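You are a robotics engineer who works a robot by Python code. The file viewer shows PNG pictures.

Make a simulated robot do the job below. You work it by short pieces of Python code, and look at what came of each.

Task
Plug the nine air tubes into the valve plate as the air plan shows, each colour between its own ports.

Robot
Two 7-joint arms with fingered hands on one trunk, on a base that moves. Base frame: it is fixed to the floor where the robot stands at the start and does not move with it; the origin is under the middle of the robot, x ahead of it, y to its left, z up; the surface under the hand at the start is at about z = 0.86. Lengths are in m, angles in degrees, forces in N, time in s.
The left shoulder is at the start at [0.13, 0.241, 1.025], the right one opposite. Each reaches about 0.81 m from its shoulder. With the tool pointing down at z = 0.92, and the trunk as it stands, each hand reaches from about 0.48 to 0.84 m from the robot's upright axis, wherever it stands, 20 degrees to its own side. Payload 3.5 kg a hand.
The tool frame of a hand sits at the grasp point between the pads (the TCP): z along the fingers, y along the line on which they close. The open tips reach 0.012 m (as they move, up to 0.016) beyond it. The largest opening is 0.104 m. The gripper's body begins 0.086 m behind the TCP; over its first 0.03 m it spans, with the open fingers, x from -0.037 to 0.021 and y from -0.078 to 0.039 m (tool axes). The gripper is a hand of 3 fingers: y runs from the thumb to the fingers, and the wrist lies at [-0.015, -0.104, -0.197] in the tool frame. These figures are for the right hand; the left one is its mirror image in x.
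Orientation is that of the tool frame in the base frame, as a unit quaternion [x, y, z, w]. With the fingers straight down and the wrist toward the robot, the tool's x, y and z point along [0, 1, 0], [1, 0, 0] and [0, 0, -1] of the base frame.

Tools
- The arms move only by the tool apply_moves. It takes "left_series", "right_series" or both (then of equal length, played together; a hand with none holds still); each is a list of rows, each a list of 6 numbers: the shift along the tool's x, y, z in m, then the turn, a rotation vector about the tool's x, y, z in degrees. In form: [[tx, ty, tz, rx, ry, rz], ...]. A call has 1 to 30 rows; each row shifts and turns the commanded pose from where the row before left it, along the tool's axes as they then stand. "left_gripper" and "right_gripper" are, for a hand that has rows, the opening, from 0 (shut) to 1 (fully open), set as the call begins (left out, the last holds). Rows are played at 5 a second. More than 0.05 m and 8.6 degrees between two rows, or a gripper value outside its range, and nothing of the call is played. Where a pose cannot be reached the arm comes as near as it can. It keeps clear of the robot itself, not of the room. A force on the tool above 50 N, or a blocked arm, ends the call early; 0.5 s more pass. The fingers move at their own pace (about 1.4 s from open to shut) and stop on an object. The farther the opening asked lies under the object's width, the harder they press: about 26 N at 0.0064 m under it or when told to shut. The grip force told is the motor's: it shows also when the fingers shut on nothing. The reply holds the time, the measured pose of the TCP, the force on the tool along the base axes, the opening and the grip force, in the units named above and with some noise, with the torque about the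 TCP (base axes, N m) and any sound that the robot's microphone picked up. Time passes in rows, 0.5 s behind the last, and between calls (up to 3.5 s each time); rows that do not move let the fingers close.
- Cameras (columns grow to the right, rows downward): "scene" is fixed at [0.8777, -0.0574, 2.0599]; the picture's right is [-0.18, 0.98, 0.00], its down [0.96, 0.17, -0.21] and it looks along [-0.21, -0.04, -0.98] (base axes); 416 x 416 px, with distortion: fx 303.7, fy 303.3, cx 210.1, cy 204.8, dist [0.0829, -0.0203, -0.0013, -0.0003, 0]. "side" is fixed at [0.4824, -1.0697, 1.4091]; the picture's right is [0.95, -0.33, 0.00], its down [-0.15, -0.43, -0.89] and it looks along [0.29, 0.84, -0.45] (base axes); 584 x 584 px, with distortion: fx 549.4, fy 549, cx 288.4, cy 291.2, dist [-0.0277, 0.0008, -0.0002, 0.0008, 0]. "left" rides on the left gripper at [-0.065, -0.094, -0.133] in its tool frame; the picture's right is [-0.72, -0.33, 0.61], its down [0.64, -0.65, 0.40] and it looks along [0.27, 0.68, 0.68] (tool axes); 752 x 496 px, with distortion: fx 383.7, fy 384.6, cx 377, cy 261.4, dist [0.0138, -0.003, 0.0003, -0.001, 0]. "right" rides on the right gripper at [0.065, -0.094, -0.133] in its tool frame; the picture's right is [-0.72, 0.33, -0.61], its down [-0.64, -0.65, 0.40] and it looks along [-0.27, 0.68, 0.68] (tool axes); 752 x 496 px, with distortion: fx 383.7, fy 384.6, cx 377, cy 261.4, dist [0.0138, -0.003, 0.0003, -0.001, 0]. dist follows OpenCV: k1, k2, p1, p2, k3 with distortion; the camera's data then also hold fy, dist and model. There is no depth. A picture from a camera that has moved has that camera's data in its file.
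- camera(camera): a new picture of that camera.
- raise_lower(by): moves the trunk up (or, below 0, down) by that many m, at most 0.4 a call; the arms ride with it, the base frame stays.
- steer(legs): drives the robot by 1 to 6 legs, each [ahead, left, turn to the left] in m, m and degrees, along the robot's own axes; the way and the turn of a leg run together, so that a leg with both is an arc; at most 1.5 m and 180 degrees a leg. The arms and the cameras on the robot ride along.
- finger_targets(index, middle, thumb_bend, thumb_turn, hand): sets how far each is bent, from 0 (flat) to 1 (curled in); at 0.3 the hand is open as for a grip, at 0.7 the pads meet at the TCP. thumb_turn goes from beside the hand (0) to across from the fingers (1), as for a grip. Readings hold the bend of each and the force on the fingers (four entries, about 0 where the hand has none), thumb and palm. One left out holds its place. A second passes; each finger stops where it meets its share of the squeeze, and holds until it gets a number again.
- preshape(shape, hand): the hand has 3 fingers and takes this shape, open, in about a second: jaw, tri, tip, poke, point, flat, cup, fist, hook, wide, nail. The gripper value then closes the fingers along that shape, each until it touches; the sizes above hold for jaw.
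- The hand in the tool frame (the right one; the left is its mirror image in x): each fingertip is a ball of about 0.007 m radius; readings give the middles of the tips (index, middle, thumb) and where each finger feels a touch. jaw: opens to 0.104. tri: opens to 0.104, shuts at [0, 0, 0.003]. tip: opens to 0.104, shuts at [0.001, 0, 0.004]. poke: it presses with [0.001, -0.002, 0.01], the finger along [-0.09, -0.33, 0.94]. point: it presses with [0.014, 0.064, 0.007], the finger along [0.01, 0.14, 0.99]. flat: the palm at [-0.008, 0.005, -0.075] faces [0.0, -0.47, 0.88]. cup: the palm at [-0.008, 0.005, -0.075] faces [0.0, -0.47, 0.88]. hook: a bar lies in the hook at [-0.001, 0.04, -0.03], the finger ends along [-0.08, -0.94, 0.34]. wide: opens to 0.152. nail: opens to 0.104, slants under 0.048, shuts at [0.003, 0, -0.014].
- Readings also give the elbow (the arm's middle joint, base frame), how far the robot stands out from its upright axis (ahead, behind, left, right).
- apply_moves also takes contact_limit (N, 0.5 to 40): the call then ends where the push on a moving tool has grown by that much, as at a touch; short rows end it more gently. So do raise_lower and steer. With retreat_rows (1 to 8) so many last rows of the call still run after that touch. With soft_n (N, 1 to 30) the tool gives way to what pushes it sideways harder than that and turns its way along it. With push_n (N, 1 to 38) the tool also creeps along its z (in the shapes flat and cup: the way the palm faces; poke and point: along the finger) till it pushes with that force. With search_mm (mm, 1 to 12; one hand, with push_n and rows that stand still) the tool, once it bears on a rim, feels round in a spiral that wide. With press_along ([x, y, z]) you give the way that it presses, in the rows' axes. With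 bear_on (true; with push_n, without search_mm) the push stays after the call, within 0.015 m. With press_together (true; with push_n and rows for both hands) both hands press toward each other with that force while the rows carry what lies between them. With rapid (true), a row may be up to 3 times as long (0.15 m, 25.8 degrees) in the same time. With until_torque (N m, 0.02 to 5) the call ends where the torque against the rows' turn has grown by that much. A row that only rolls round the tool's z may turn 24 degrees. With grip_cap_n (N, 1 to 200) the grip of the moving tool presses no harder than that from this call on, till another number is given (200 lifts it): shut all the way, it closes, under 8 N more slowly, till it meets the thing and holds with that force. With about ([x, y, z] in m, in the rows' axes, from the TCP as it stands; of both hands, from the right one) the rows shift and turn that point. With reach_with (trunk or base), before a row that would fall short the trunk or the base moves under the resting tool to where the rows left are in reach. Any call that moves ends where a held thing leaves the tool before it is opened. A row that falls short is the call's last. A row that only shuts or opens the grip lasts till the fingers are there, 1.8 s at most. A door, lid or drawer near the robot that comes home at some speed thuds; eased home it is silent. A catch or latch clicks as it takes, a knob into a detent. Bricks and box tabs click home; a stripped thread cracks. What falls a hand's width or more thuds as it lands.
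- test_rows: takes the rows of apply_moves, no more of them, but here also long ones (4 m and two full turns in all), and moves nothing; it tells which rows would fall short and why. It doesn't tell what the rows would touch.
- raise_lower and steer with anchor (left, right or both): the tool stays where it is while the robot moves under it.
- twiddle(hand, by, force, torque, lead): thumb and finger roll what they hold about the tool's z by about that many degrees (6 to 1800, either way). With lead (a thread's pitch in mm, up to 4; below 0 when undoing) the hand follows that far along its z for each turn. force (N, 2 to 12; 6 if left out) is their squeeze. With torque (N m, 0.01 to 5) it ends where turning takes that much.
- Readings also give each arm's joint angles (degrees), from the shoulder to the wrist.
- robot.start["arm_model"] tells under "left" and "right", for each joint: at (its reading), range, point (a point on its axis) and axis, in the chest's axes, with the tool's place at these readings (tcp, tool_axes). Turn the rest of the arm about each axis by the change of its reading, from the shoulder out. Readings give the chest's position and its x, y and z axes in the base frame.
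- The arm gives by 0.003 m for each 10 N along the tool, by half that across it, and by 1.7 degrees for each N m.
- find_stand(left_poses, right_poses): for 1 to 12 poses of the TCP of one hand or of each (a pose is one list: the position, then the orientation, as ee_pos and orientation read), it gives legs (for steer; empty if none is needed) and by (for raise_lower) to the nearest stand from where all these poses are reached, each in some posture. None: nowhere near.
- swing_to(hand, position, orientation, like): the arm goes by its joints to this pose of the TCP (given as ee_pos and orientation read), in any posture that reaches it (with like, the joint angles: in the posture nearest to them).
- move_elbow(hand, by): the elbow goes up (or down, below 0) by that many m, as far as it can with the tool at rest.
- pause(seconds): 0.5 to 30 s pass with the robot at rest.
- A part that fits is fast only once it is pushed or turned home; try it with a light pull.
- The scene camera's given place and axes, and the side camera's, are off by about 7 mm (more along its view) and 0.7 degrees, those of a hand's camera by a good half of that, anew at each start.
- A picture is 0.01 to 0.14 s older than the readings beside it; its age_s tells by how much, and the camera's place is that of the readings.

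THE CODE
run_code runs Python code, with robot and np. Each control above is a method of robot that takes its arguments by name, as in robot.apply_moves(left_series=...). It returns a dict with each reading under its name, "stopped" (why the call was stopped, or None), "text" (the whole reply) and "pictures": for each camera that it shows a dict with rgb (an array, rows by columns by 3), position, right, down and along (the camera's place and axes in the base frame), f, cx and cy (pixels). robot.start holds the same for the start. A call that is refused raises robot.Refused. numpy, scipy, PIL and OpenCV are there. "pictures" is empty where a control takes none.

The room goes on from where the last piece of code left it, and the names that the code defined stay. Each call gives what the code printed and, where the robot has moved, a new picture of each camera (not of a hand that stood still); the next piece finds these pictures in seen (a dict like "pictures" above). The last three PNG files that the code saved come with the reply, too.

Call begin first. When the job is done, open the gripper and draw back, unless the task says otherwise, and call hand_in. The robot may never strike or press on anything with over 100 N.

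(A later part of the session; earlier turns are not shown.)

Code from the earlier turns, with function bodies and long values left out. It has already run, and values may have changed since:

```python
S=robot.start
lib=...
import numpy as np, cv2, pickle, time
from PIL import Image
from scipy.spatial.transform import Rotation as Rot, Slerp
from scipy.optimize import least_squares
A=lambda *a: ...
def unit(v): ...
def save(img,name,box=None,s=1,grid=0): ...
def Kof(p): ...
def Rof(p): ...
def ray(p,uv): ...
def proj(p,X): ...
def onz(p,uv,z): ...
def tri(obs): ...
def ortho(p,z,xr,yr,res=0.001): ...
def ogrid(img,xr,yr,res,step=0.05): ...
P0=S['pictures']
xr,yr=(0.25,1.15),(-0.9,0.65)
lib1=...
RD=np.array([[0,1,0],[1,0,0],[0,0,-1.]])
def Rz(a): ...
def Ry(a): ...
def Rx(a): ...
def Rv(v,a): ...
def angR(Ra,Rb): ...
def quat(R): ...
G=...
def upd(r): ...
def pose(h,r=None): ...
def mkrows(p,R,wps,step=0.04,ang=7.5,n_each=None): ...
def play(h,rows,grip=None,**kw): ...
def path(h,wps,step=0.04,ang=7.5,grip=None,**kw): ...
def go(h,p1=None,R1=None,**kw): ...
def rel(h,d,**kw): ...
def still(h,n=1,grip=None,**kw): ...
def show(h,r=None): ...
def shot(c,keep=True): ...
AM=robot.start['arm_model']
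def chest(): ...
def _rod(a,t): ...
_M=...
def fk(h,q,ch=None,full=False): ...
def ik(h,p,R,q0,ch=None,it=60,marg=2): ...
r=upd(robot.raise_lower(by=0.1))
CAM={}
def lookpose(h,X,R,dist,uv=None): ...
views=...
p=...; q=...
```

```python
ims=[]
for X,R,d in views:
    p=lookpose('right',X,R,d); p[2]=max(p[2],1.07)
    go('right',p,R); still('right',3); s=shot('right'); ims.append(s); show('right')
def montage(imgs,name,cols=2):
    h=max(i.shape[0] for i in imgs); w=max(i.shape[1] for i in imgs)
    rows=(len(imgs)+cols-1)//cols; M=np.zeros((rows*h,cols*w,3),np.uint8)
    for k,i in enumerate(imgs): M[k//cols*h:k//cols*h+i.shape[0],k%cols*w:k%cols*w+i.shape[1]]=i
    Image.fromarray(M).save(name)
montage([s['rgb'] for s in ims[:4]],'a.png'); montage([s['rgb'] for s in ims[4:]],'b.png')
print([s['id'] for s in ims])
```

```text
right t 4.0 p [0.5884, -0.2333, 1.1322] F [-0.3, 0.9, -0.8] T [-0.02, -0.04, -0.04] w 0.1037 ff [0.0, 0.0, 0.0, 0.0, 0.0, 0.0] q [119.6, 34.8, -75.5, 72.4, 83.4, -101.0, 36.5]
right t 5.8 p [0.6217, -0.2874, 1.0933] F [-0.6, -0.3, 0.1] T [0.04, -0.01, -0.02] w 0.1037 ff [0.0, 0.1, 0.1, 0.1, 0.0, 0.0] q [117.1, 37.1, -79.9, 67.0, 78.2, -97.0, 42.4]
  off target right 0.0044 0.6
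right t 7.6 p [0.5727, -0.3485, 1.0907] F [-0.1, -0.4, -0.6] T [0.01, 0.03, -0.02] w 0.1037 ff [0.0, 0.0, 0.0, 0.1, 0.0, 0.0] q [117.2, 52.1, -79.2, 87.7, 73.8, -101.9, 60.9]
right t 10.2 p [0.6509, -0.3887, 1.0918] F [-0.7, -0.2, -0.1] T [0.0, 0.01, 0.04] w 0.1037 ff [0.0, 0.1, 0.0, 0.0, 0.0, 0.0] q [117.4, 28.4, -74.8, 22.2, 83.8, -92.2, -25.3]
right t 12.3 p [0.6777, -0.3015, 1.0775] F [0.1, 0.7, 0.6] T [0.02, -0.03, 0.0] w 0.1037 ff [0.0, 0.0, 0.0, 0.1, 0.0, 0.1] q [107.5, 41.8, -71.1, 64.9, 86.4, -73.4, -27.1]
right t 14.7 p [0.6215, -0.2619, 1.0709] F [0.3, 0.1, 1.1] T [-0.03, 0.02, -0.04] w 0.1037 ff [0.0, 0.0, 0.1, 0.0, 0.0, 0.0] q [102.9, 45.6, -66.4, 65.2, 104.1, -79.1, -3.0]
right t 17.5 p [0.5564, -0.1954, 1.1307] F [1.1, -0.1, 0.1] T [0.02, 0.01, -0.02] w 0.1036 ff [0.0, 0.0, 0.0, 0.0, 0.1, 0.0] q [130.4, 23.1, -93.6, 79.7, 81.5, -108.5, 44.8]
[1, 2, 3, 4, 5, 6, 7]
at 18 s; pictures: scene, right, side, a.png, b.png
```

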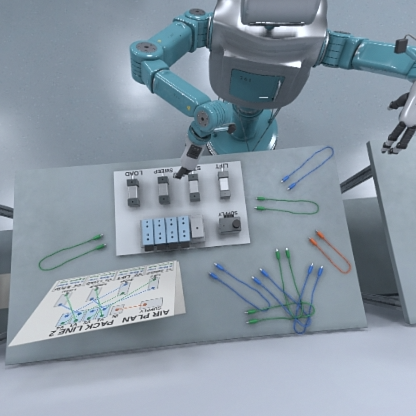

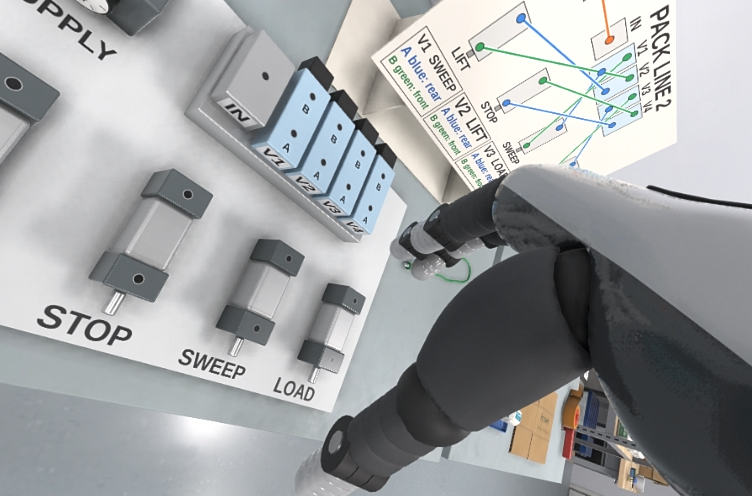

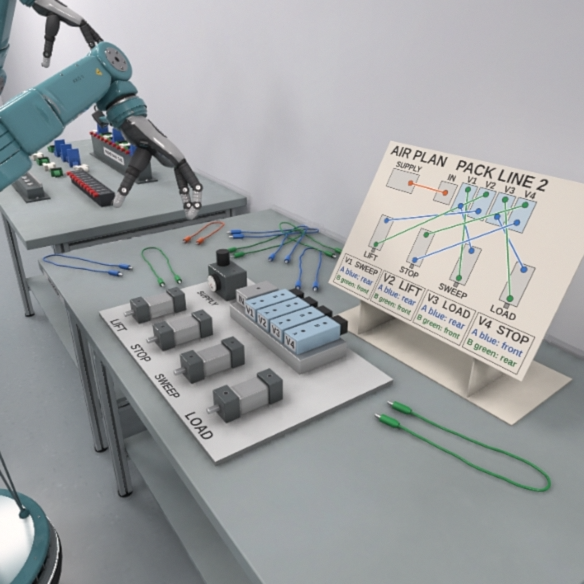

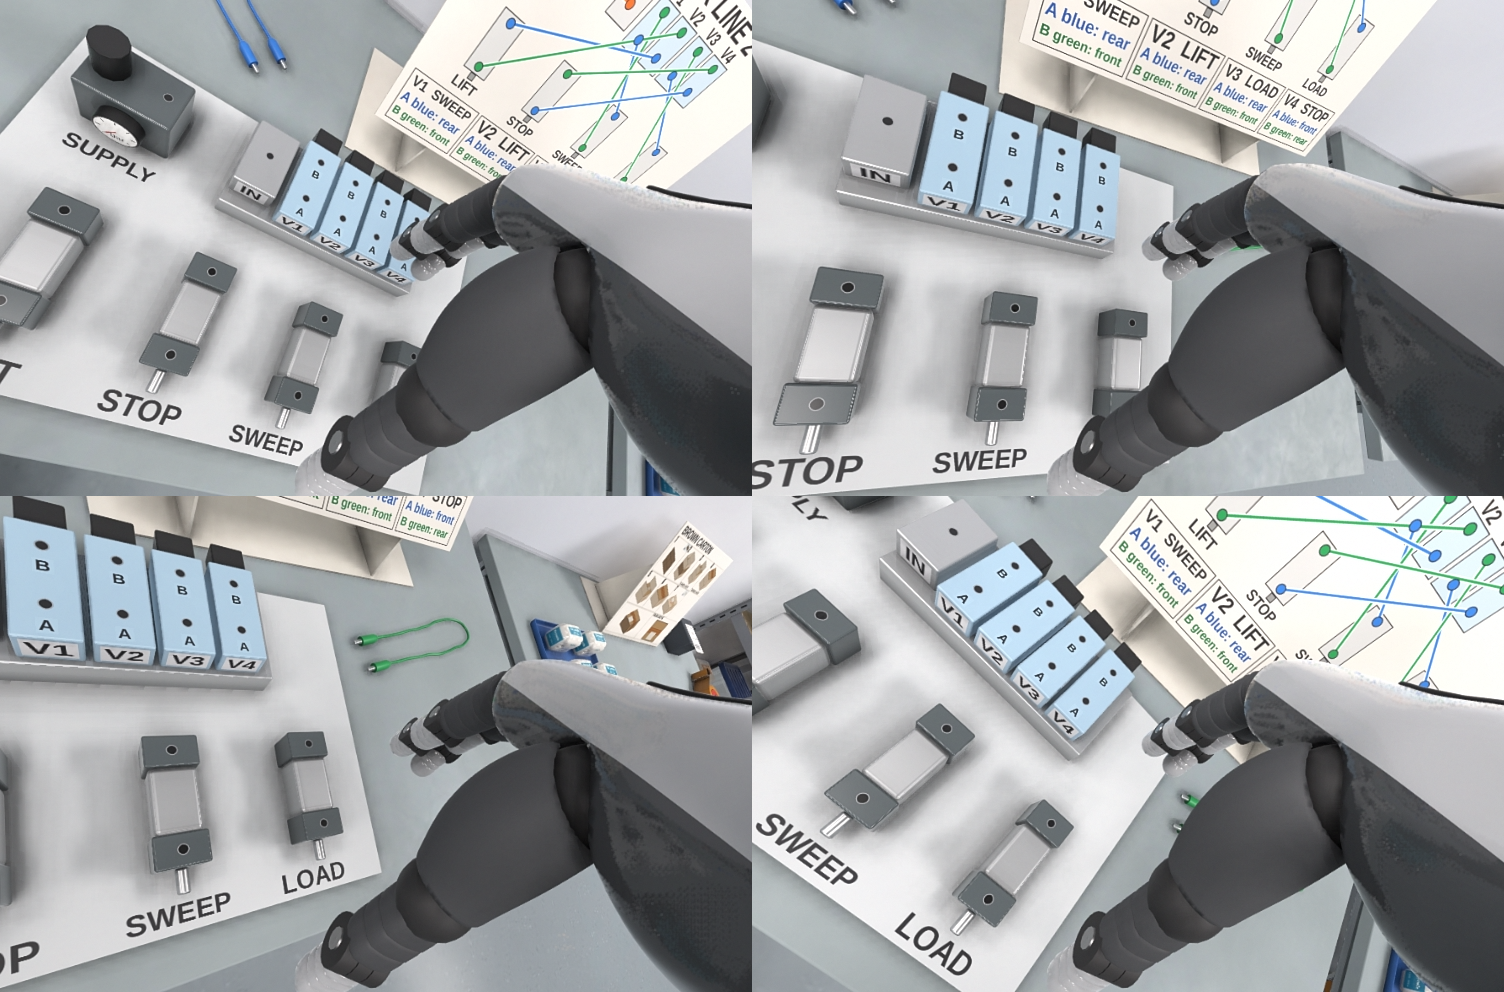

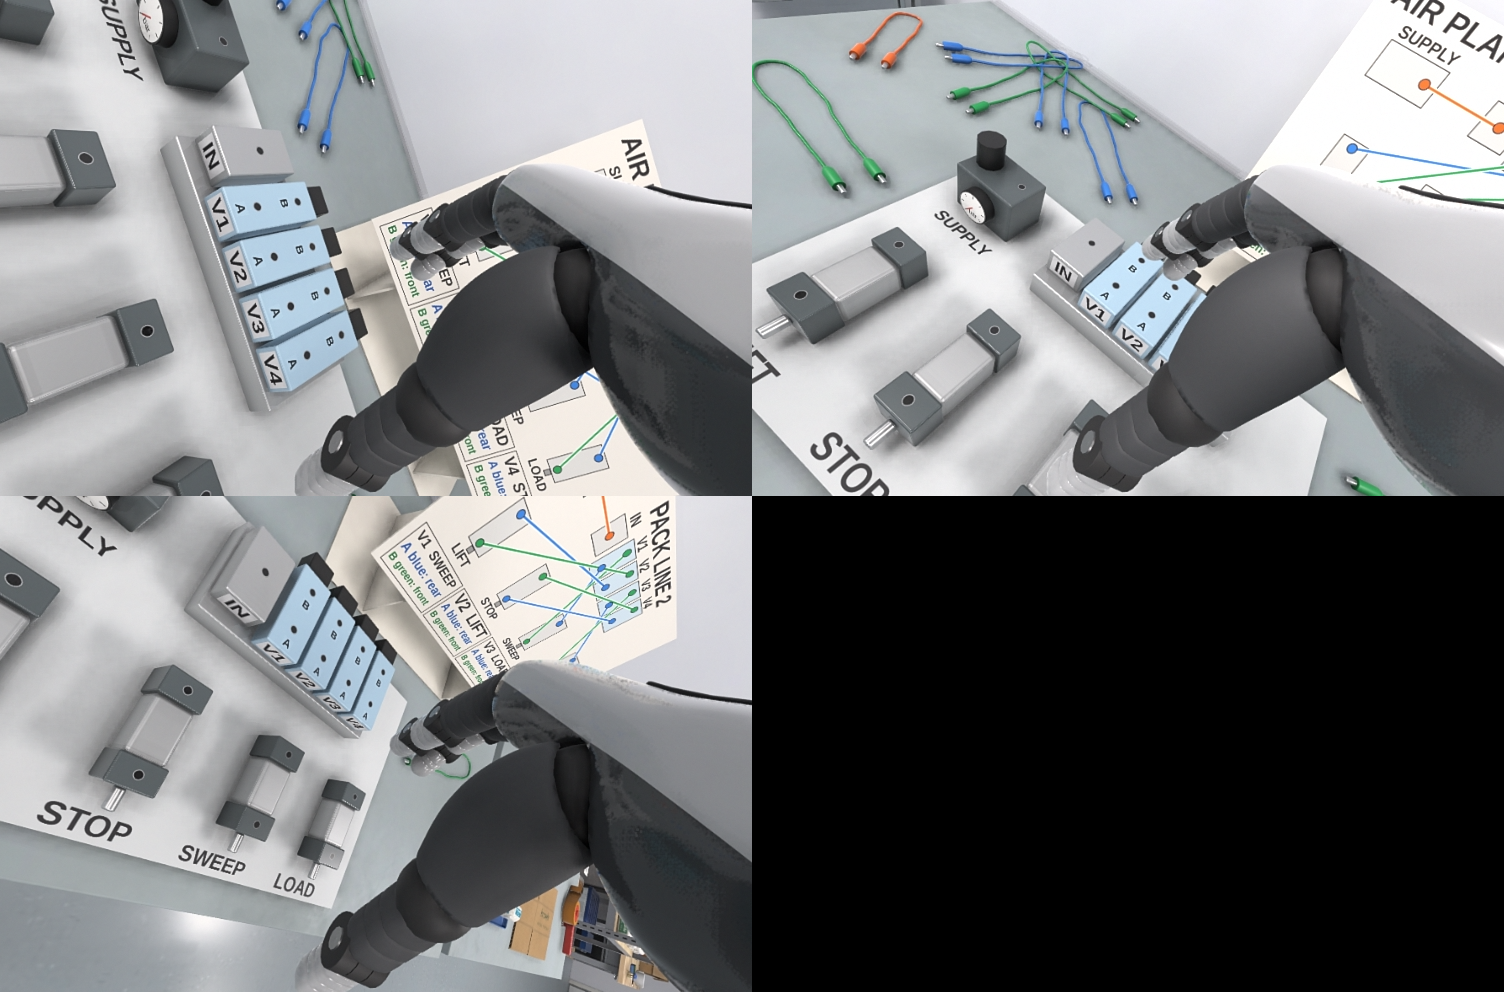

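```python
obs={1:dict(SUP=(168,97),IN=(270,156),V1B=(321,162),V1A=(306,198),V2B=(355,183),V2A=(343,218),V3B=(387,202),V3A=(375,237),LIFTr=(64,210),STOPr=(211,271),STOPf=(170,354),SWEEPr=(324,318),SWEEPf=(298,395),LOADr=(414,356)),
2:dict(IN=(135,121),V1B=(210,117),V1A=(200,167),V2B=(262,135),V2A=(255,183),V3B=(309,151),V3A=(305,197),V4B=(351,166),V4A=(348,210),STOPr=(95,287),SWEEPr=(262,308),SWEEPf=(250,404),LOADr=(380,323)),
3:dict(V1B=(41,49),V1A=(45,107),V2B=(117,64),V2A=(122,118),V3B=(181,77),V3A=(187,126),V4B=(235,88),V4A=(242,134),SWEEPr=(171,253),SWEEPf=(183,353),LOADr=(308,247),LOADf=(323,326)),
4:dict(IN=(201,36),V1B=(263,70),V1A=(226,93),V2B=(297,107),V2A=(262,132),V3B=(330,143),V3A=(299,169),V4B=(362,176),V4A=(334,205),STOPr=(69,119),SWEEPr=(194,232),SWEEPf=(110,302),LOADr=(299,327),LOADf=(236,403)),
5:dict(SUP=(223,41),IN=(260,150),V1B=(297,201),V1A=(257,206),V2B=(311,247),V2A=(273,257),V3B=(326,291),V3A=(290,306),V4B=(341,335),V4A=(307,355),STOPr=(85,158),SWEEPr=(147,330)),
6:dict(SUP=(269,187),IN=(339,243),V1B=(389,260),V1A=(364,286),V2B=(422,286),V2A=(397,315),LIFTr=(146,244),LIFTf=(48,295),STOPr=(242,330),STOPf=(156,399)),
7:dict(IN=(265,76),V1B=(312,96),V1A=(293,133),V2B=(339,126),V2A=(323,162),V3B=(362,152),V3A=(348,186),V4B=(383,176),V4A=(370,208),LIFTr=(13,83),STOPr=(188,194),STOPf=(138,278),SWEEPr=(289,258),SWEEPf=(257,328),LOADr=(355,301))}
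s0=dict(P0['right']); s0['cam']='right'; s0['tp'],s0['tR']=pose('right',S); G['shots'].append(s0); s0['id']=len(G['shots'])-1
obs[s0['id']]=dict(SUP=(187,185),IN=(269,229),LIFTr=(102,280),LIFTf=(48,362),STOPr=(226,328),STOPf=(196,403),SWEEPr=(321,364),SWEEPf=(305,434),V1B=(308,233),V1A=(300,262),V4B=(387,276),V4A=(383,305))
obs[0]=dict(SUP=(164,228),IN=(240,263),LIFTr=(88,315),LIFTf=(42,387),STOPr=(197,352),STOPf=(168,418),SWEEPr=(283,381),SWEEPf=(266,443))
def blob(img,uv,R=9):
    g=img.astype(float).mean(2); u,v=int(round(uv[0])),int(round(uv[1]))
    if u<R or v<R or u>g.shape[1]-R-1 or v>g.shape[0]-R-1: return None
    w=cv2.resize(g[v-R:v+R+1,u-R:u+R+1],None,fx=5,fy=5,interpolation=cv2.INTER_CUBIC); c=R*5+2
    sub=cv2.GaussianBlur(w,(0,0),4)[c-10:c+11,c-10:c+11]; iy,ix=np.unravel_index(sub.argmin(),sub.shape); iy+=c-10; ix+=c-10
    lo=sub.min(); hi=np.median(w); 
    if hi-lo<15: return None
    n,l=cv2.connectedComponents((w<lo+(hi-lo)*0.5).astype(np.uint8)); k=l[iy,ix]
    if k==0: return None
    m=l==k
    if m[0].any() or m[-1].any() or m[:,0].any() or m[:,-1].any(): return None
    ys,xs=np.nonzero(m); return np.array([u+(xs.mean()-c)/5,v+(ys.mean()-c)/5])
OB=[]
for i,o in obs.items():
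    for n,uv in o.items():
        b=blob(G['shots'][i]['rgb'],uv)
        if b is None or np.linalg.norm(b-uv)>3: print('skip',i,n,b); continue
        OB.append((i,n,b))
names=sorted({n for _,n,_ in OB})
X0={n:tri([(G['shots'][i],uv) for i,m,uv in OB if m==n])[0] for n in names}
def corr(p,d,e=None):
    # d: correction in the camera frame (3 shift, 3 rotvec); e: per-shot error
    q=dict(p); R=Rof(p); d=np.array(d)+(0 if e is None else e)
    q['position']=p['position']+R@d[:3]; R=R@Rot.from_rotvec(d[3:6]).as_matrix()
    q['right'],q['down'],q['along']=R.T; return q
def BA(OB,X0,cams=('right',),sp=0.0005,sr=0.0015):
    names=sorted({n for _,n,_ in OB}); ids=sorted({i for i,_,_ in OB}); nc=len(cams)
    def un(x): return x[:6*nc].reshape(-1,6),x[6*nc:6*nc+3*len(names)].reshape(-1,3),x[6*nc+3*len(names):].reshape(-1,6)
    grp={i:([names.index(n) for j,n,_ in OB if j==i],np.array([uv for j,_,uv in OB if j==i])) for i in ids}
    def f(x,parts=False):
        d,X,E=un(x); r=[]
        for k,i in enumerate(ids):
            p=G['shots'][i]; r.append((proj(corr(p,d[cams.index(p['cam'])],E[k]),X[grp[i][0]])-grp[i][1]).ravel()/0.3)
        if parts: return r
        return np.r_[np.concatenate(r),(E[:,:3]/sp).ravel(),(E[:,3:]/sr).ravel(),(d[:,:3]/0.006).ravel(),(d[:,3:]/0.01).ravel()]
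    x0=np.r_[np.zeros(6*nc),np.concatenate([X0[n] for n in names]),np.zeros(6*len(ids))]
    s=least_squares(f,x0,x_scale=0.001,loss='soft_l1',f_scale=2); d,X,E=un(s.x)
    cov=np.linalg.inv(s.jac.T@s.jac)
    print('px rms',[round(float(np.sqrt((r**2).mean()))*0.3,2) for r in f(s.x,True)])
    print('cam',d*1000,'sd',np.sqrt(np.diag(cov))[:6*nc+3]*1000); print('E mm/mrad\n',(E*1000).round(1))
    return dict(zip(cams,d)),dict(zip(names,X))
DC,PORT=BA(OB,X0)
for n in PORT: print(n,PORT[n])
```

```text
px rms [0.08, 0.05, 0.05, 0.04, 0.05, 0.06, 0.04, 0.04, 0.04]
cam [[-3.7989 -0.3318  4.0868 -1.1674 -0.8975 -0.7566]] sd [1.0409 0.8219 1.0972 2.1824 1.8942 2.6584 0.8622 0.7056 1.255 ]
E mm/mrad
 [[-0.2  0.1  0.1 -0.  -0.8 -0.6]
 [ 0.2  0.3 -0.  -0.5  0.3 -1.3]
 [-0.1  0.  -0.8  0.3 -0.7 -0.1]
 [ 0.2 -0.5  0.5  1.7  1.4 -0.2]
 [-0.2  0.7 -0.5 -1.3 -1.  -1. ]
 [-0.1 -0.5  0.9  0.5  0.2  1.1]
 [ 0.3 -0.1  0.1  0.1  1.5  1. ]
 [-0.2 -0.1 -0.1 -0.2 -1.4  1. ]
 [ 0.2  0.2 -0.2 -0.5  0.8  0.1]]
IN [ 0.7476 -0.1235  0.9199]
LIFTf [ 0.5161 -0.0629  0.8997]
LIFTr [ 0.5923 -0.0419  0.9001]
LOADf [ 0.6119 -0.4099  0.9001]
LOADr [ 0.6881 -0.3888  0.8999]
STOPf [ 0.548  -0.1786  0.8997]
STOPr [ 0.6242 -0.1575  0.8999]
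SUP [ 0.7209 -0.0271  0.92  ]
SWEEPf [ 0.5799 -0.2943  0.8998]
SWEEPr [ 0.6562 -0.2732  0.8998]
V1A [ 0.7387 -0.1777  0.9199]
V1B [ 0.7849 -0.165   0.9201]
V2A [ 0.7507 -0.2211  0.92  ]
V2B [ 0.797  -0.2084  0.9199]
V3A [ 0.7627 -0.2645  0.9199]
V3B [ 0.809  -0.2517  0.9198]
V4A [ 0.7747 -0.3079  0.9198]
V4B [ 0.8209 -0.2951  0.9198]
at 18 s; pictures: none, as the robot has not moved
```

```python
go('right',(0.55,-0.45,1.15),Rz(0)@Ry(15)@RD)
views=[((0.66,0.08,0.9),Rz(0)@Ry(15)@RD,0.42),
((0.68,-0.08,0.92),Rz(-20)@Ry(15)@RD,0.36),
((0.68,-0.12,0.92),Rz(-45)@Rx(15)@RD,0.34),
((0.66,-0.10,0.92),Rz(-30)@Rx(-20)@RD,0.36),
((0.64,-0.05,0.92),Rz(0)@Rx(25)@Ry(15)@RD,0.36),
((0.64,0.0,0.92),Rz(25)@Ry(15)@RD,0.38),
((0.80,0.18,0.86),Rz(0)@Ry(15)@RD,0.40)]
q=G['st']['left_joint angles']; ims=[]
for X,R,d in views:
    p=lookpose('left',X,R,d); p[2]=max(p[2],1.07); q,e=ik('left',p,R,G['st']['left_joint angles']); print(p,q.round(),round(e,4))
    if e>0.02: continue
    go('left',p,R); still('left',3); s=shot('left'); ims.append(s)
montage([s['rgb'] for s in ims[:4]],'a.png'); montage([s['rgb'] for s in ims[4:]],'b.png')
print([s['id'] for s in ims])
```

```text
[0.6    0.1674 1.1497] [124.  24. -81.  64.  86. -99.  40.] 0.0001
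[0.6682 0.014  1.1121] [122.  -9. -86.  21.  92. -85.  11.] 0.0255
[ 0.6507 -0.0346  1.0935] [119.   2. -85.  56.  82. -69.   8.] 0.0
[0.6502 0.066  1.07  ] [106.  23. -73.  61.  96. -69.  15.] 0.0001
[ 0.5968 -0.0548  1.1297] [ 125.  -21.  -90.   31.   75. -102.   41.] 0.0393
[0.5597 0.0567 1.1313] [ 126.   11.  -87.   69.   89. -103.   81.] 0.0002
  off target left 0.0045 0.2
[0.7456 0.2664 1.0905] [117.  15. -87.  25.  86. -81.   9.] 0.0416
Traceback (most recent call last):
  File "code7", line 15, in <module>
    montage([s['rgb'] for s in ims[:4]],'a.png'); montage([s['rgb'] for s in ims[4:]],'b.png')
                                                  ~~~~~~~^^^^^^^^^^^^^^^^^^^^^^^^^^^^^^^^^^^^^
  File "code5", line 7, in montage
    h=max(i.shape[0] for i in imgs); w=max(i.shape[1] for i in imgs)
ValueError: max() iterable argument is empty
at 30 s; pictures: scene, right, left, side, a.png
```

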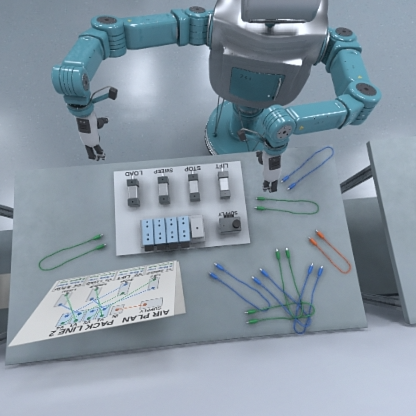

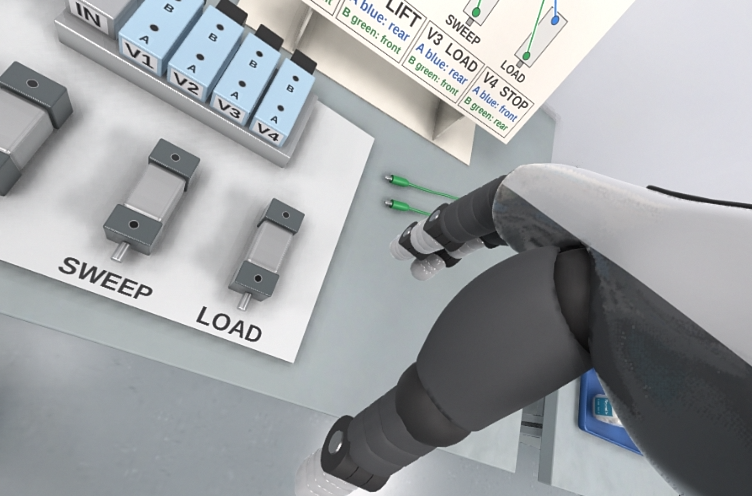

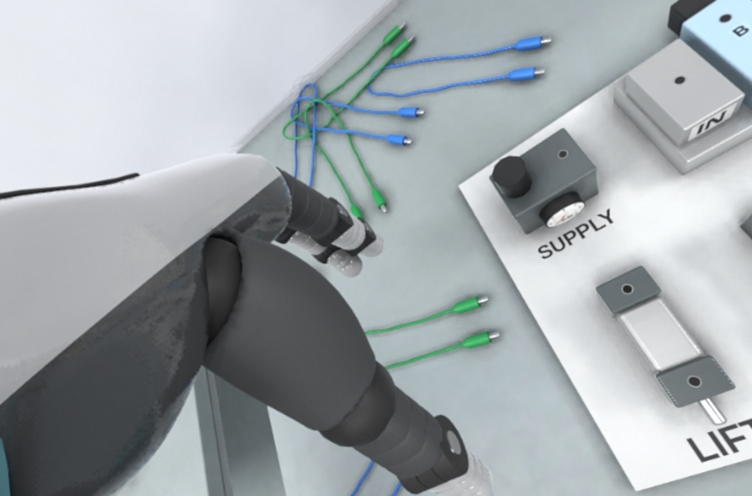

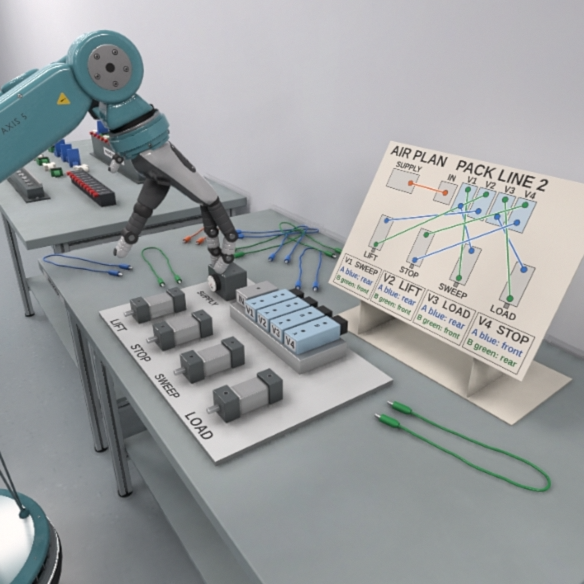

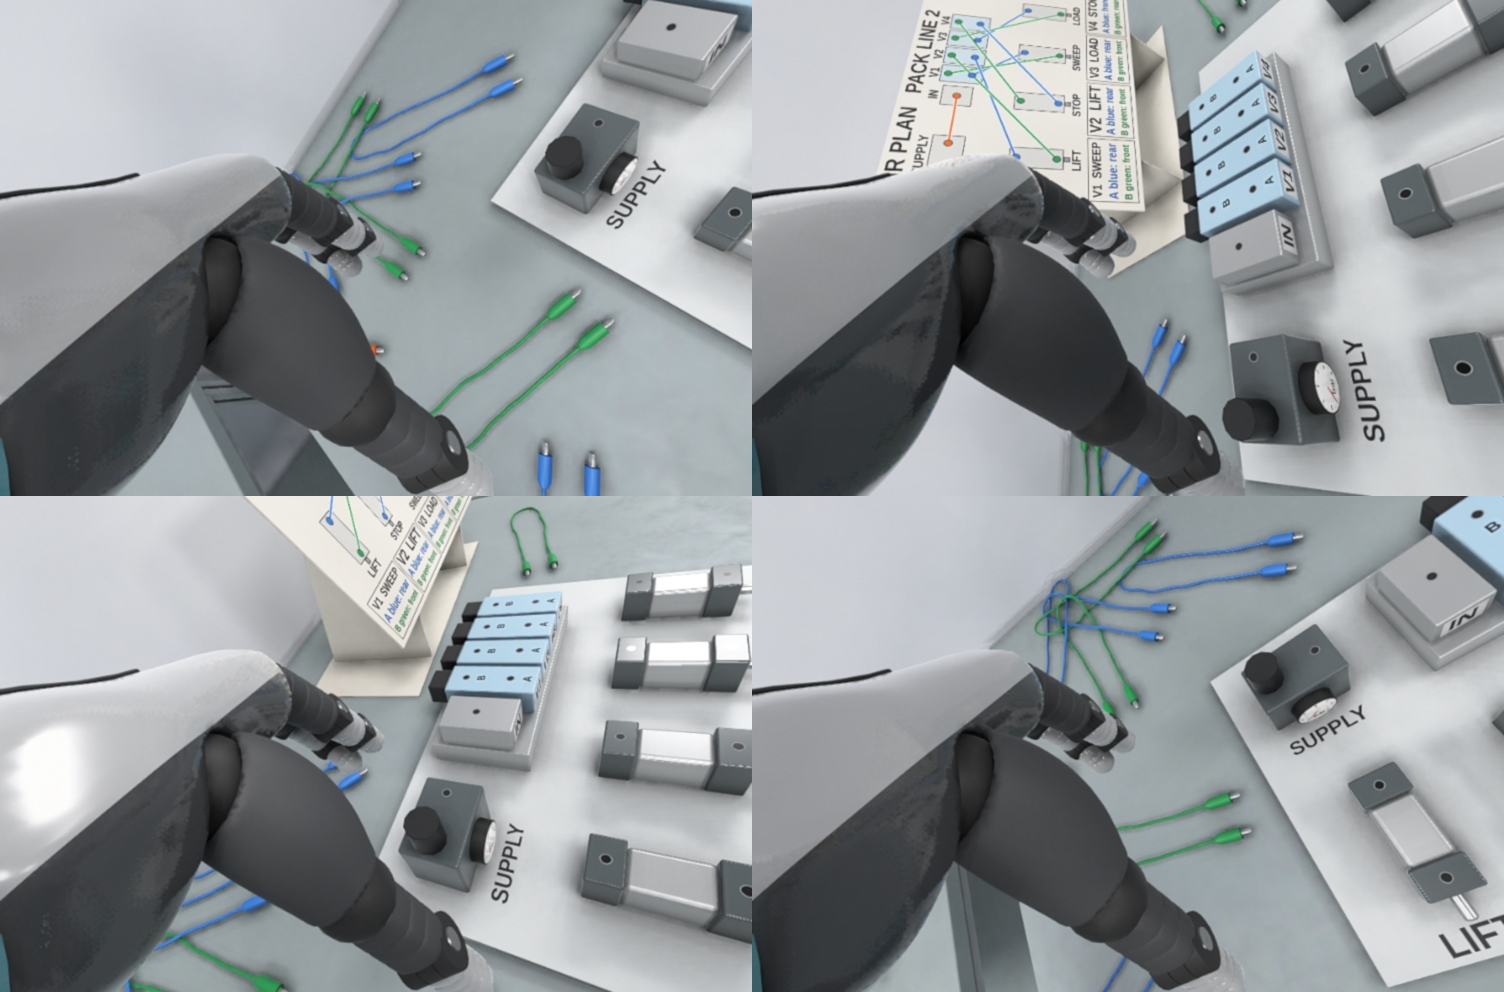

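```python
print([s['id'] for s in ims])
man={ims[0]['id']:dict(SUP=(598,123),IN=(670,27),LIFTr=(735,212)),
ims[1]['id']:dict(SUP=(501,357),IN=(487,246),V1B=(461,210),V1A=(501,194),V2B=(457,172),V2A=(494,153),V3B=(453,138),V3A=(489,114),V4B=(449,107),V4A=(484,79),LIFTr=(711,368),STOPr=(653,193),SWEEPr=(613,68)),
ims[2]['id']:dict(SUP=(446,296),IN=(476,215),V1B=(467,180),V1A=(512,182),V2B=(477,154),V2A=(519,153),V3B=(487,130),V3A=(528,128),V4B=(496,108),V4A=(535,105),LIFTr=(605,362),STOPr=(620,240),STOPf=(738,250),LOADr=(642,86)),
ims[3]['id']:dict(SUP=(562,154),IN=(679,80),V1B=(725,18),LIFTr=(627,289),LIFTf=(694,381))}
OB=[o for o in OB if G['shots'][o[0]]['cam']=='right']
for i,o in man.items():
    for n,uv in o.items():
        b=blob(G['shots'][i]['rgb'],uv,10)
        if b is None or np.linalg.norm(b-uv)>3: print('skip',i,n,b); continue
        OB.append((i,n,b))
DC,PORT=BA(OB,PORT,('right','left'))
def cal(p): return corr(p,DC[p['cam']]) if p['cam'] in DC else p
for c in('side','scene'):
    ss=[shot(c,False) for _ in range(6)]; p=ss[0]; p['rgb']=np.mean([s['rgb'] for s in ss],0).astype(np.uint8); G[c+'0']=p
    print(c,{n:proj(p,PORT[n]).round(1).tolist() for n in PORT})
save(G['side0']['rgb'],'a.png',(100,240,360,430),5,20)
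save(G['scene0']['rgb'],'b.png',(110,160,260,255),8,10)
```

```text
[9, 10, 11, 12]
skip 10 V1A [500.4127 188.6221]
skip 10 V2A [494.2265 148.939 ]
skip 11 LOADr [638.8381  85.364 ]
px rms [0.07, 0.06, 0.05, 0.04, 0.05, 0.06, 0.04, 0.05, 0.05, 0.02, 0.04, 0.06, 0.08]
cam [[-3.6501 -0.1634  3.6215 -1.5291 -0.5725  0.2728]
 [-4.6367  1.96    8.0486  0.1862 -4.2268 -2.8741]] sd [0.865  0.7254 0.9573 1.8259 1.7226 2.0795 1.073  0.9294 0.9934 2.2294 2.1776 2.271  0.6699 0.5688 0.9209]
E mm/mrad
 [[-0.2  0.1  0.2  0.  -0.6 -0.6]
 [ 0.2  0.3 -0.  -0.6  0.2 -1.2]
 [-0.1  0.1 -0.8  0.1 -0.6 -0.1]
 [ 0.3 -0.5  0.5  1.6  1.5 -0.3]
 [-0.3  0.7 -0.6 -1.2 -1.4 -1.1]
 [-0.2 -0.6  0.8  0.6  0.2  1. ]
 [ 0.3 -0.3  0.1  0.6  1.2  0.9]
 [-0.2 -0.   0.  -0.6 -1.4  1.1]
 [ 0.2  0.1 -0.2 -0.4  1.   0.2]
 [-0.  -0.1 -0.1  0.4  0.1 -0.4]
 [ 0.  -0.1  0.5  0.1 -0.1  0.6]
 [-0.4  0.1 -0.8  0.5 -0.5 -0.5]
 [ 0.4  0.2  0.3 -1.   0.3  0.3]]
side {'IN': [259.3, 286.3], 'LIFTf': [139.1, 299.4], 'LIFTr': [175.9, 289.2], 'LOADf': [226.4, 391.6], 'LOADr': [270.5, 374.2], 'STOPf': [163.1, 324.9], 'STOPr': [202.1, 312.8], 'SUP': [234.6, 268.9], 'SWEEPf': [191.6, 355.1], 'SWEEPr': [233.2, 340.7], 'V1A': [262.8, 298.9], 'V1B': [283.6, 292.4], 'V2A': [275.7, 308.3], 'V2B': [296.9, 301.4], 'V3A': [289.5, 318.4], 'V3B': [311.1, 311.0], 'V4A': [304.3, 329.1], 'V4B': [326.2, 321.1]}
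scene {'IN': [198.8, 232.4], 'LIFTf': [224.8, 178.7], 'LIFTr': [226.8, 198.0], 'LOADf': [133.8, 186.5], 'LOADr': [134.7, 206.1], 'STOPf': [194.7, 181.4], 'STOPr': [196.3, 200.7], 'SUP': [225.3, 230.0], 'SWEEPf': [164.4, 184.0], 'SWEEPr': [165.7, 203.4], 'V1A': [185.1, 227.6], 'V1B': [186.1, 240.2], 'V2A': [173.2, 228.7], 'V2B': [174.0, 241.4], 'V3A': [161.2, 229.8], 'V3B': [162.0, 242.5], 'V4A': [149.2, 230.9], 'V4B': [149.8, 243.6]}
at 30 s; pictures: a.png, b.png
```

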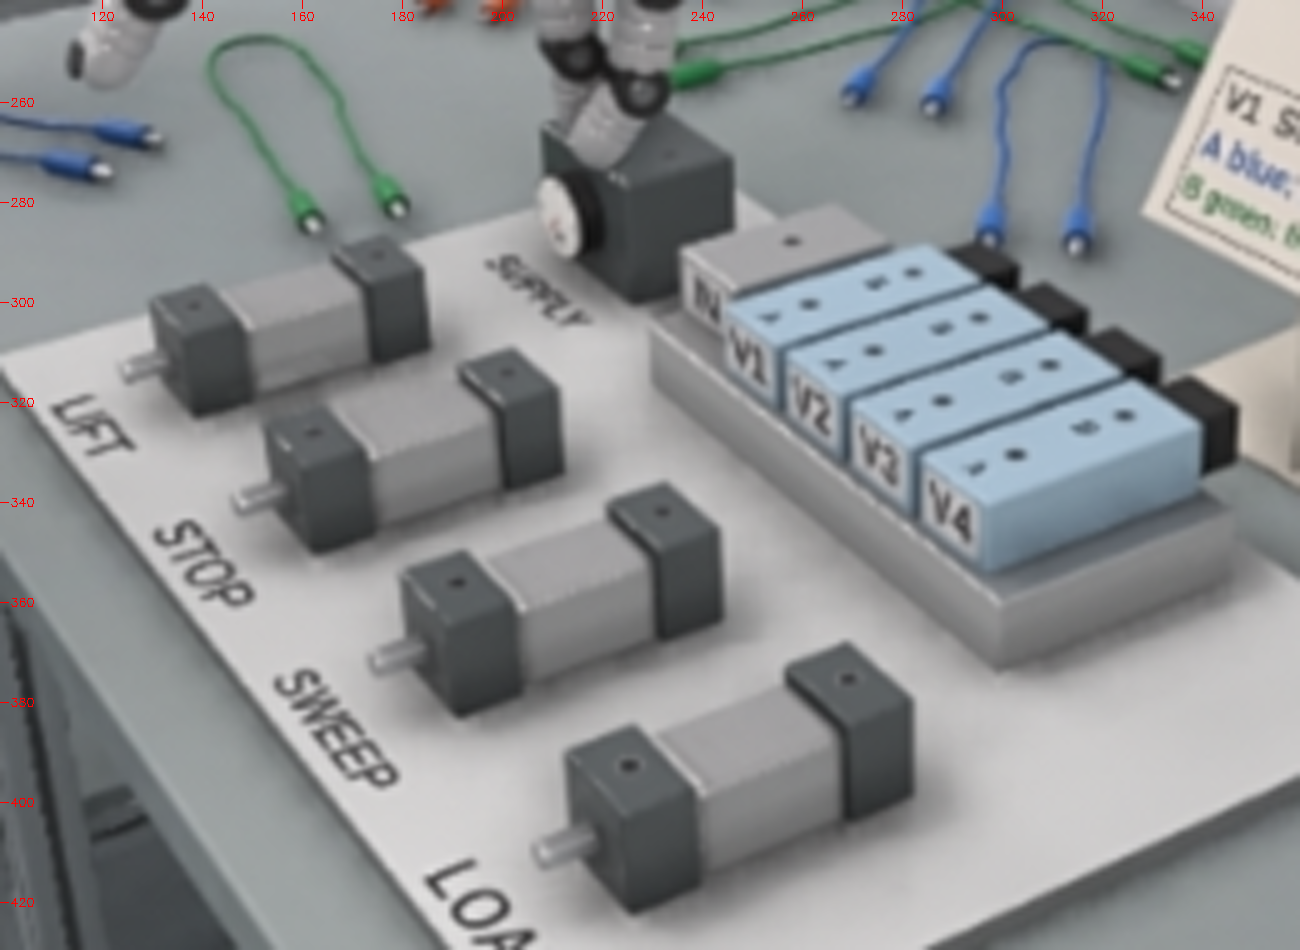

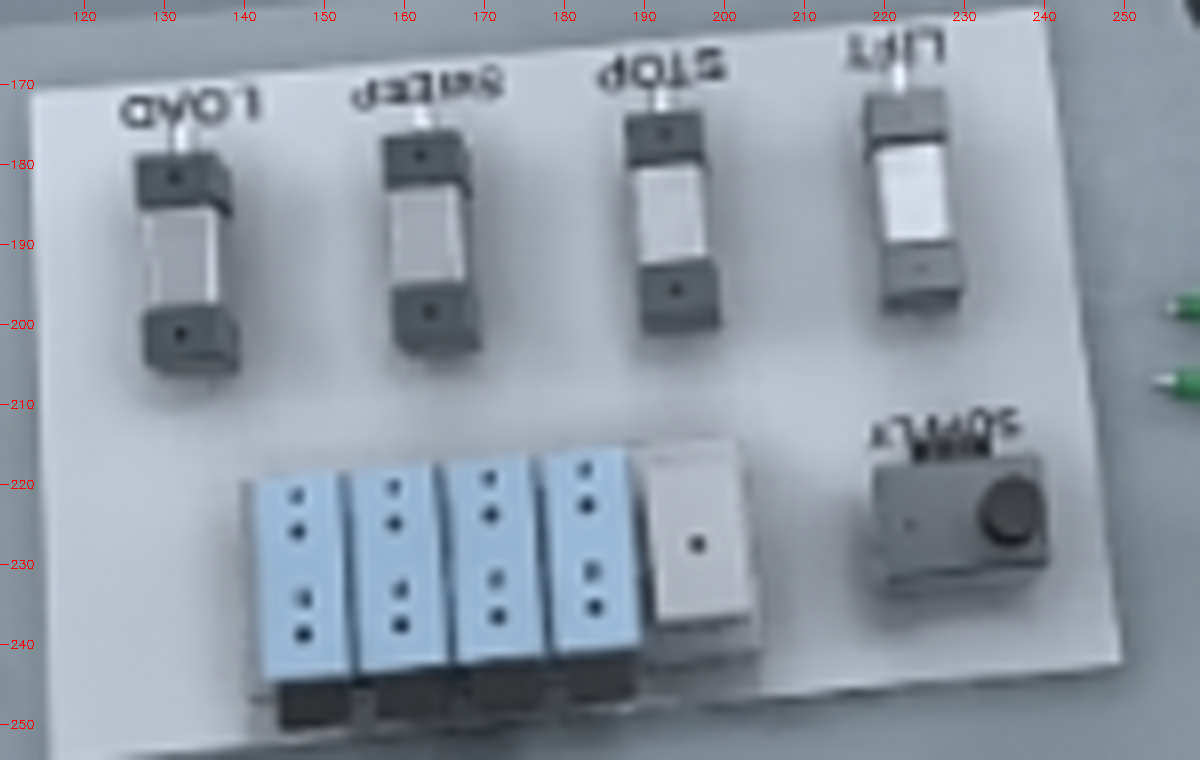

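```python
so={'IN':(792,241),'LIFTf':(194,306),'LIFTr':(378,254),'STOPf':(314,433),'STOPr':(508,373),'SWEEPf':(457,583),'SWEEPr':(662,512),'LOADf':(630,765),'LOADr':(847,679),'V1A':(809,304),'V1B':(913,272),'V2A':(874,351),'V2B':(980,318),'V3A':(942,401),'V3B':(1050,365),'V4A':(1016,455),'V4B':(1126,415),'SUP':(669,154)}
so={n:(100+(u+.5)/5-.5,240+(v+.5)/5-.5) for n,(u,v) in so.items()}
co={'IN':(697,544),'LOADf':(174,177),'LOADr':(181,333),'SWEEPf':(420,155),'SWEEPr':(430,312),'STOPf':(664,134),'STOPr':(676,290),'LIFTr':(921,269),'SUP':(909,524),'V1A':(587,505),'V1B':(595,607),'V2A':(491,514),'V2B':(498,616),'V3A':(395,523),'V3B':(401,625),'V4A':(298,531),'V4B':(303,634)}
co={n:(110+(u+.5)/8-.5,160+(v+.5)/8-.5) for n,(u,v) in co.items()}
for c,o in(('side',so),('scene',co)):
    p=G[c+'0']; X=np.array([PORT[n] for n in o]); U=np.array(list(o.values()))
    f=lambda d:np.r_[(proj(corr(p,d),X)-U).ravel()/0.15,d[:3]/0.008,d[3:]/0.012]
    s=least_squares(f,np.zeros(6),x_scale=0.01); DC[c]=s.x; print(c,s.x*1000,np.sqrt((s.fun[:-6]**2).mean())*0.15)
a=[]
for i in (9,12):
    xr,yr=(0.50,0.64),(0.02,0.20)
    a.append(ogrid(ortho(cal(G['shots'][i]),0.867,xr,yr,0.00025),xr,yr,0.00025,0.01*2))
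for i in (1,5):
    xr,yr=(0.80,0.94),(-0.09,0.09)
    a.append(ogrid(ortho(cal(G['shots'][i]),0.867,xr,yr,0.00025),xr,yr,0.00025,0.01*2))
montage(a,'a.png')
xr,yr=(0.2,1.15),(-0.8,0.6)
save(ogrid(ortho(cal(G['scene0']),0.863,xr,yr,0.001),xr,yr,0.001,0.1),'b.png')
```

```text
side [-1.1477 -2.1453 -6.7627  0.9003  3.6193 -1.6594] 0.10448663424982481
scene [  2.241    5.9729   3.688  -11.0099   5.0907   0.2167] 0.05721859697492456
at 30 s; pictures: a.png, b.png
```

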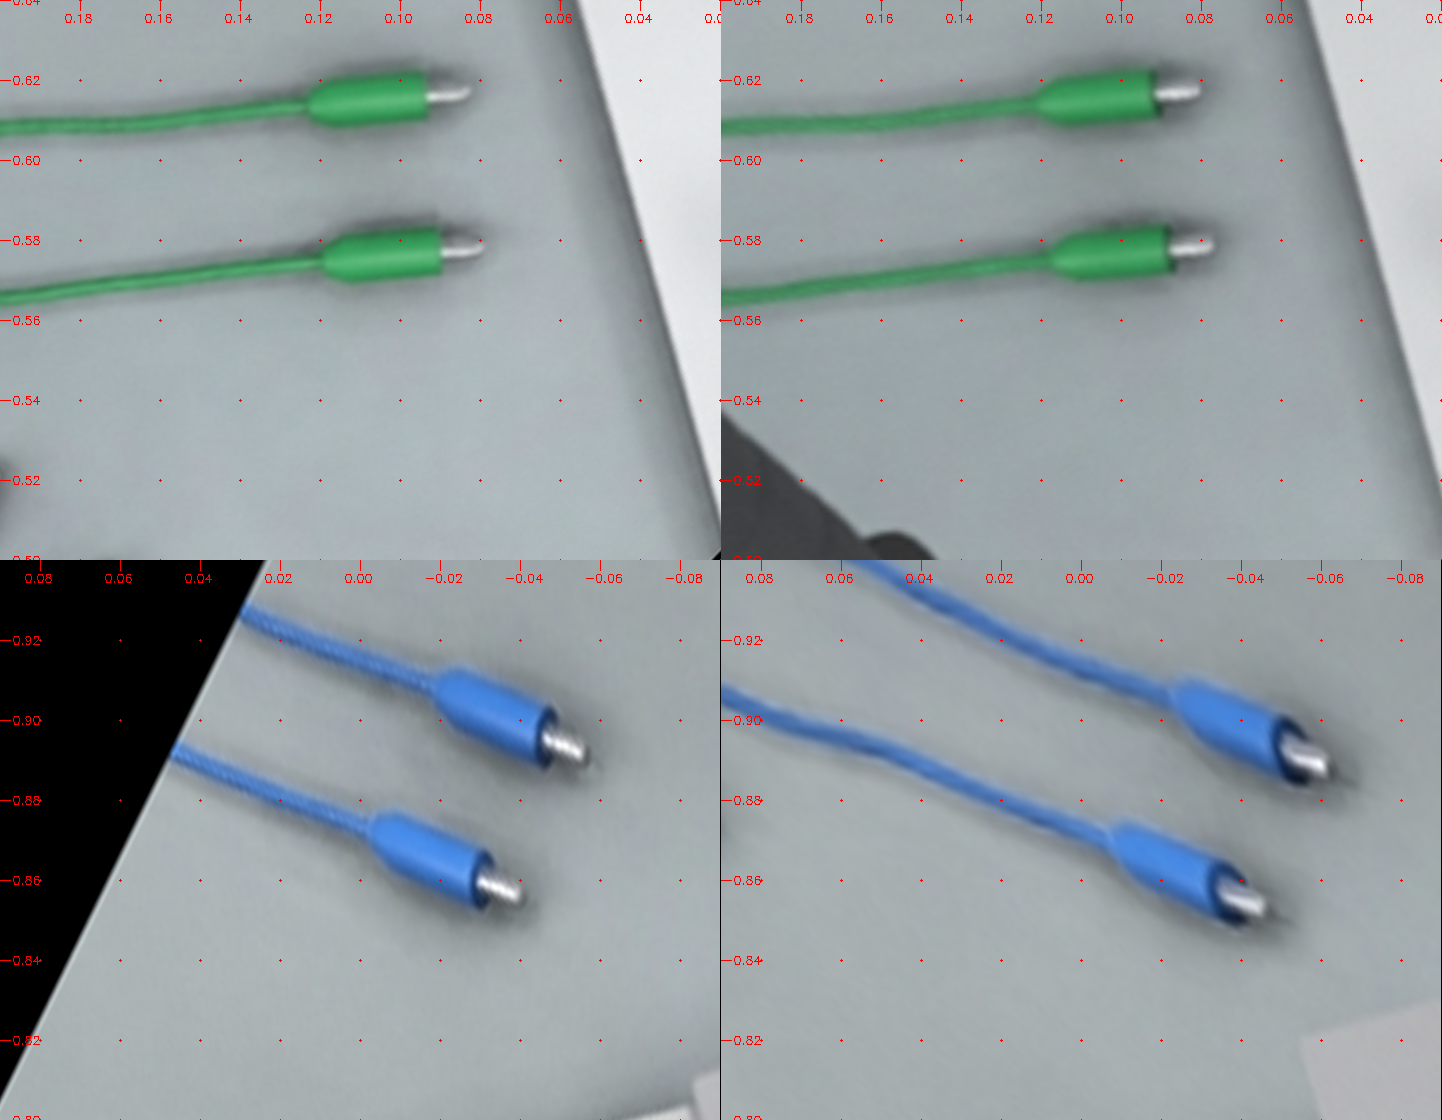

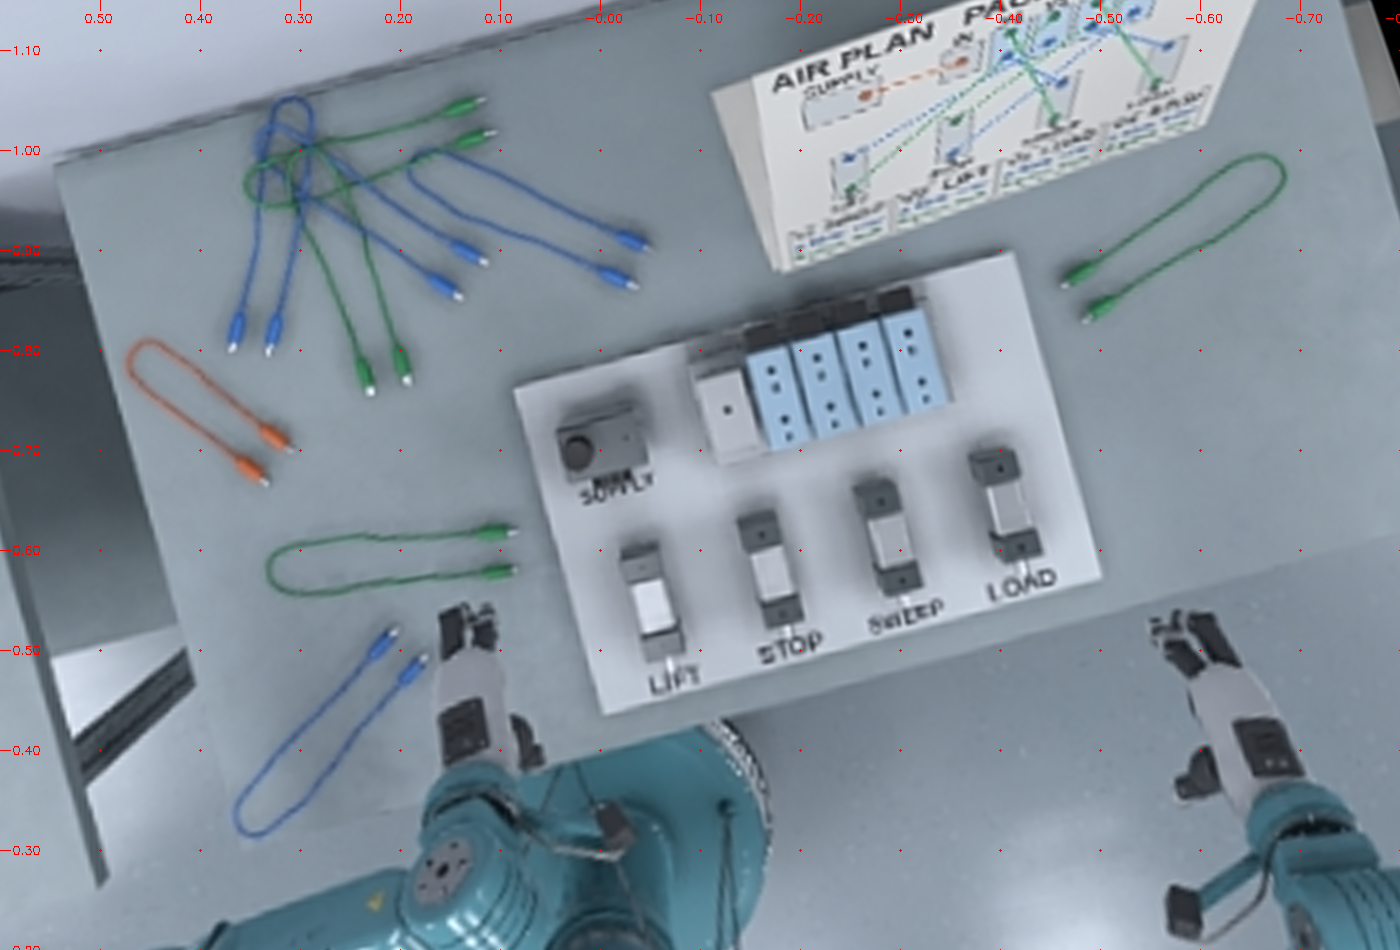

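```python
go('left',(0.50,0.30,1.18),Rz(0)@Ry(10)@RD)
R=Rz(-19)@Rx(20)@RD
p=A(0.57,-0.68,1.16); print(ik('right',p,R,G['st']['right_joint angles']))
go('right',p,R)
a=[];b=[]
for sh in('jaw','tri','tip','nail'):
    upd(robot.preshape(shape=sh,hand='right'))
    for g in(0.3,0.11):
        r=still('right',1,grip=g); r=still('right',2)
        print(sh,g,r['right_gripper_width'],r['right_bend'],r['right_fingertips'])
        s=cal(shot('side',False)); u,v=proj(s,pose('right')[0])
        a.append(save(s['rgb'],None,(u-70,v-110,u+70,v+30),2.6))
        s=shot('right',False); b.append(save(s['rgb'],None,(300,220,520,440),1.65))
montage(a,'a.png',4); montage(b,'b.png',4)
```

```text
(array([127.6318,  60.744 , -78.2565,  24.    ,  89.9431, -81.7528, -10.6141]), np.float64(0.04249384744381374))
  off target right 0.0916 13.1
jaw 0.3 0.0312 [0.58, 0.58, 0.58, 1.0] [[0.0059, 0.0227, 0.0038], [-0.0113, 0.0237, 0.004], [-0.0002, -0.0235, 0.0028]]
jaw 0.11 0.0121 [0.66, 0.66, 0.66, 1.0] [[0.0069, 0.0129, 0.0035], [-0.0107, 0.0129, 0.0037], [0.0, -0.0128, 0.0028]]
tri 0.3 0.0329 [0.58, 0.58, 0.57, 1.0] [[0.0079, 0.0225, 0.0045], [-0.0094, 0.0222, 0.0029], [-0.0003, -0.0229, 0.0027]]
tri 0.11 0.0116 [0.66, 0.66, 0.66, 1.0] [[0.0084, 0.0125, 0.0044], [-0.0089, 0.0131, 0.0037], [0.0, -0.0141, 0.0028]]
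tip 0.3 0.0321 [0.58, 0.93, 0.58, 1.0] [[0.0003, 0.0229, 0.0024], [-0.0095, -0.0044, -0.0466], [0.0, -0.0224, 0.0034]]
tip 0.11 0.0107 [0.66, 0.93, 0.67, 1.0] [[-0.0003, 0.0121, 0.0036], [-0.0095, -0.004, -0.0475], [-0.0001, -0.0136, 0.003]]
nail 0.3 0.0313 [0.7, 0.93, 0.5, 1.0] [[0.0033, 0.0237, -0.0148], [-0.0095, -0.004, -0.0475], [0.0021, -0.0226, -0.0145]]
nail 0.11 0.0111 [0.73, 0.93, 0.5, 1.0] [[0.0025, 0.0134, -0.014], [-0.0089, -0.0043, -0.0474], [0.0022, -0.0131, -0.0148]]
at 55 s; pictures: scene, right, left, side, a.png, b.png
```

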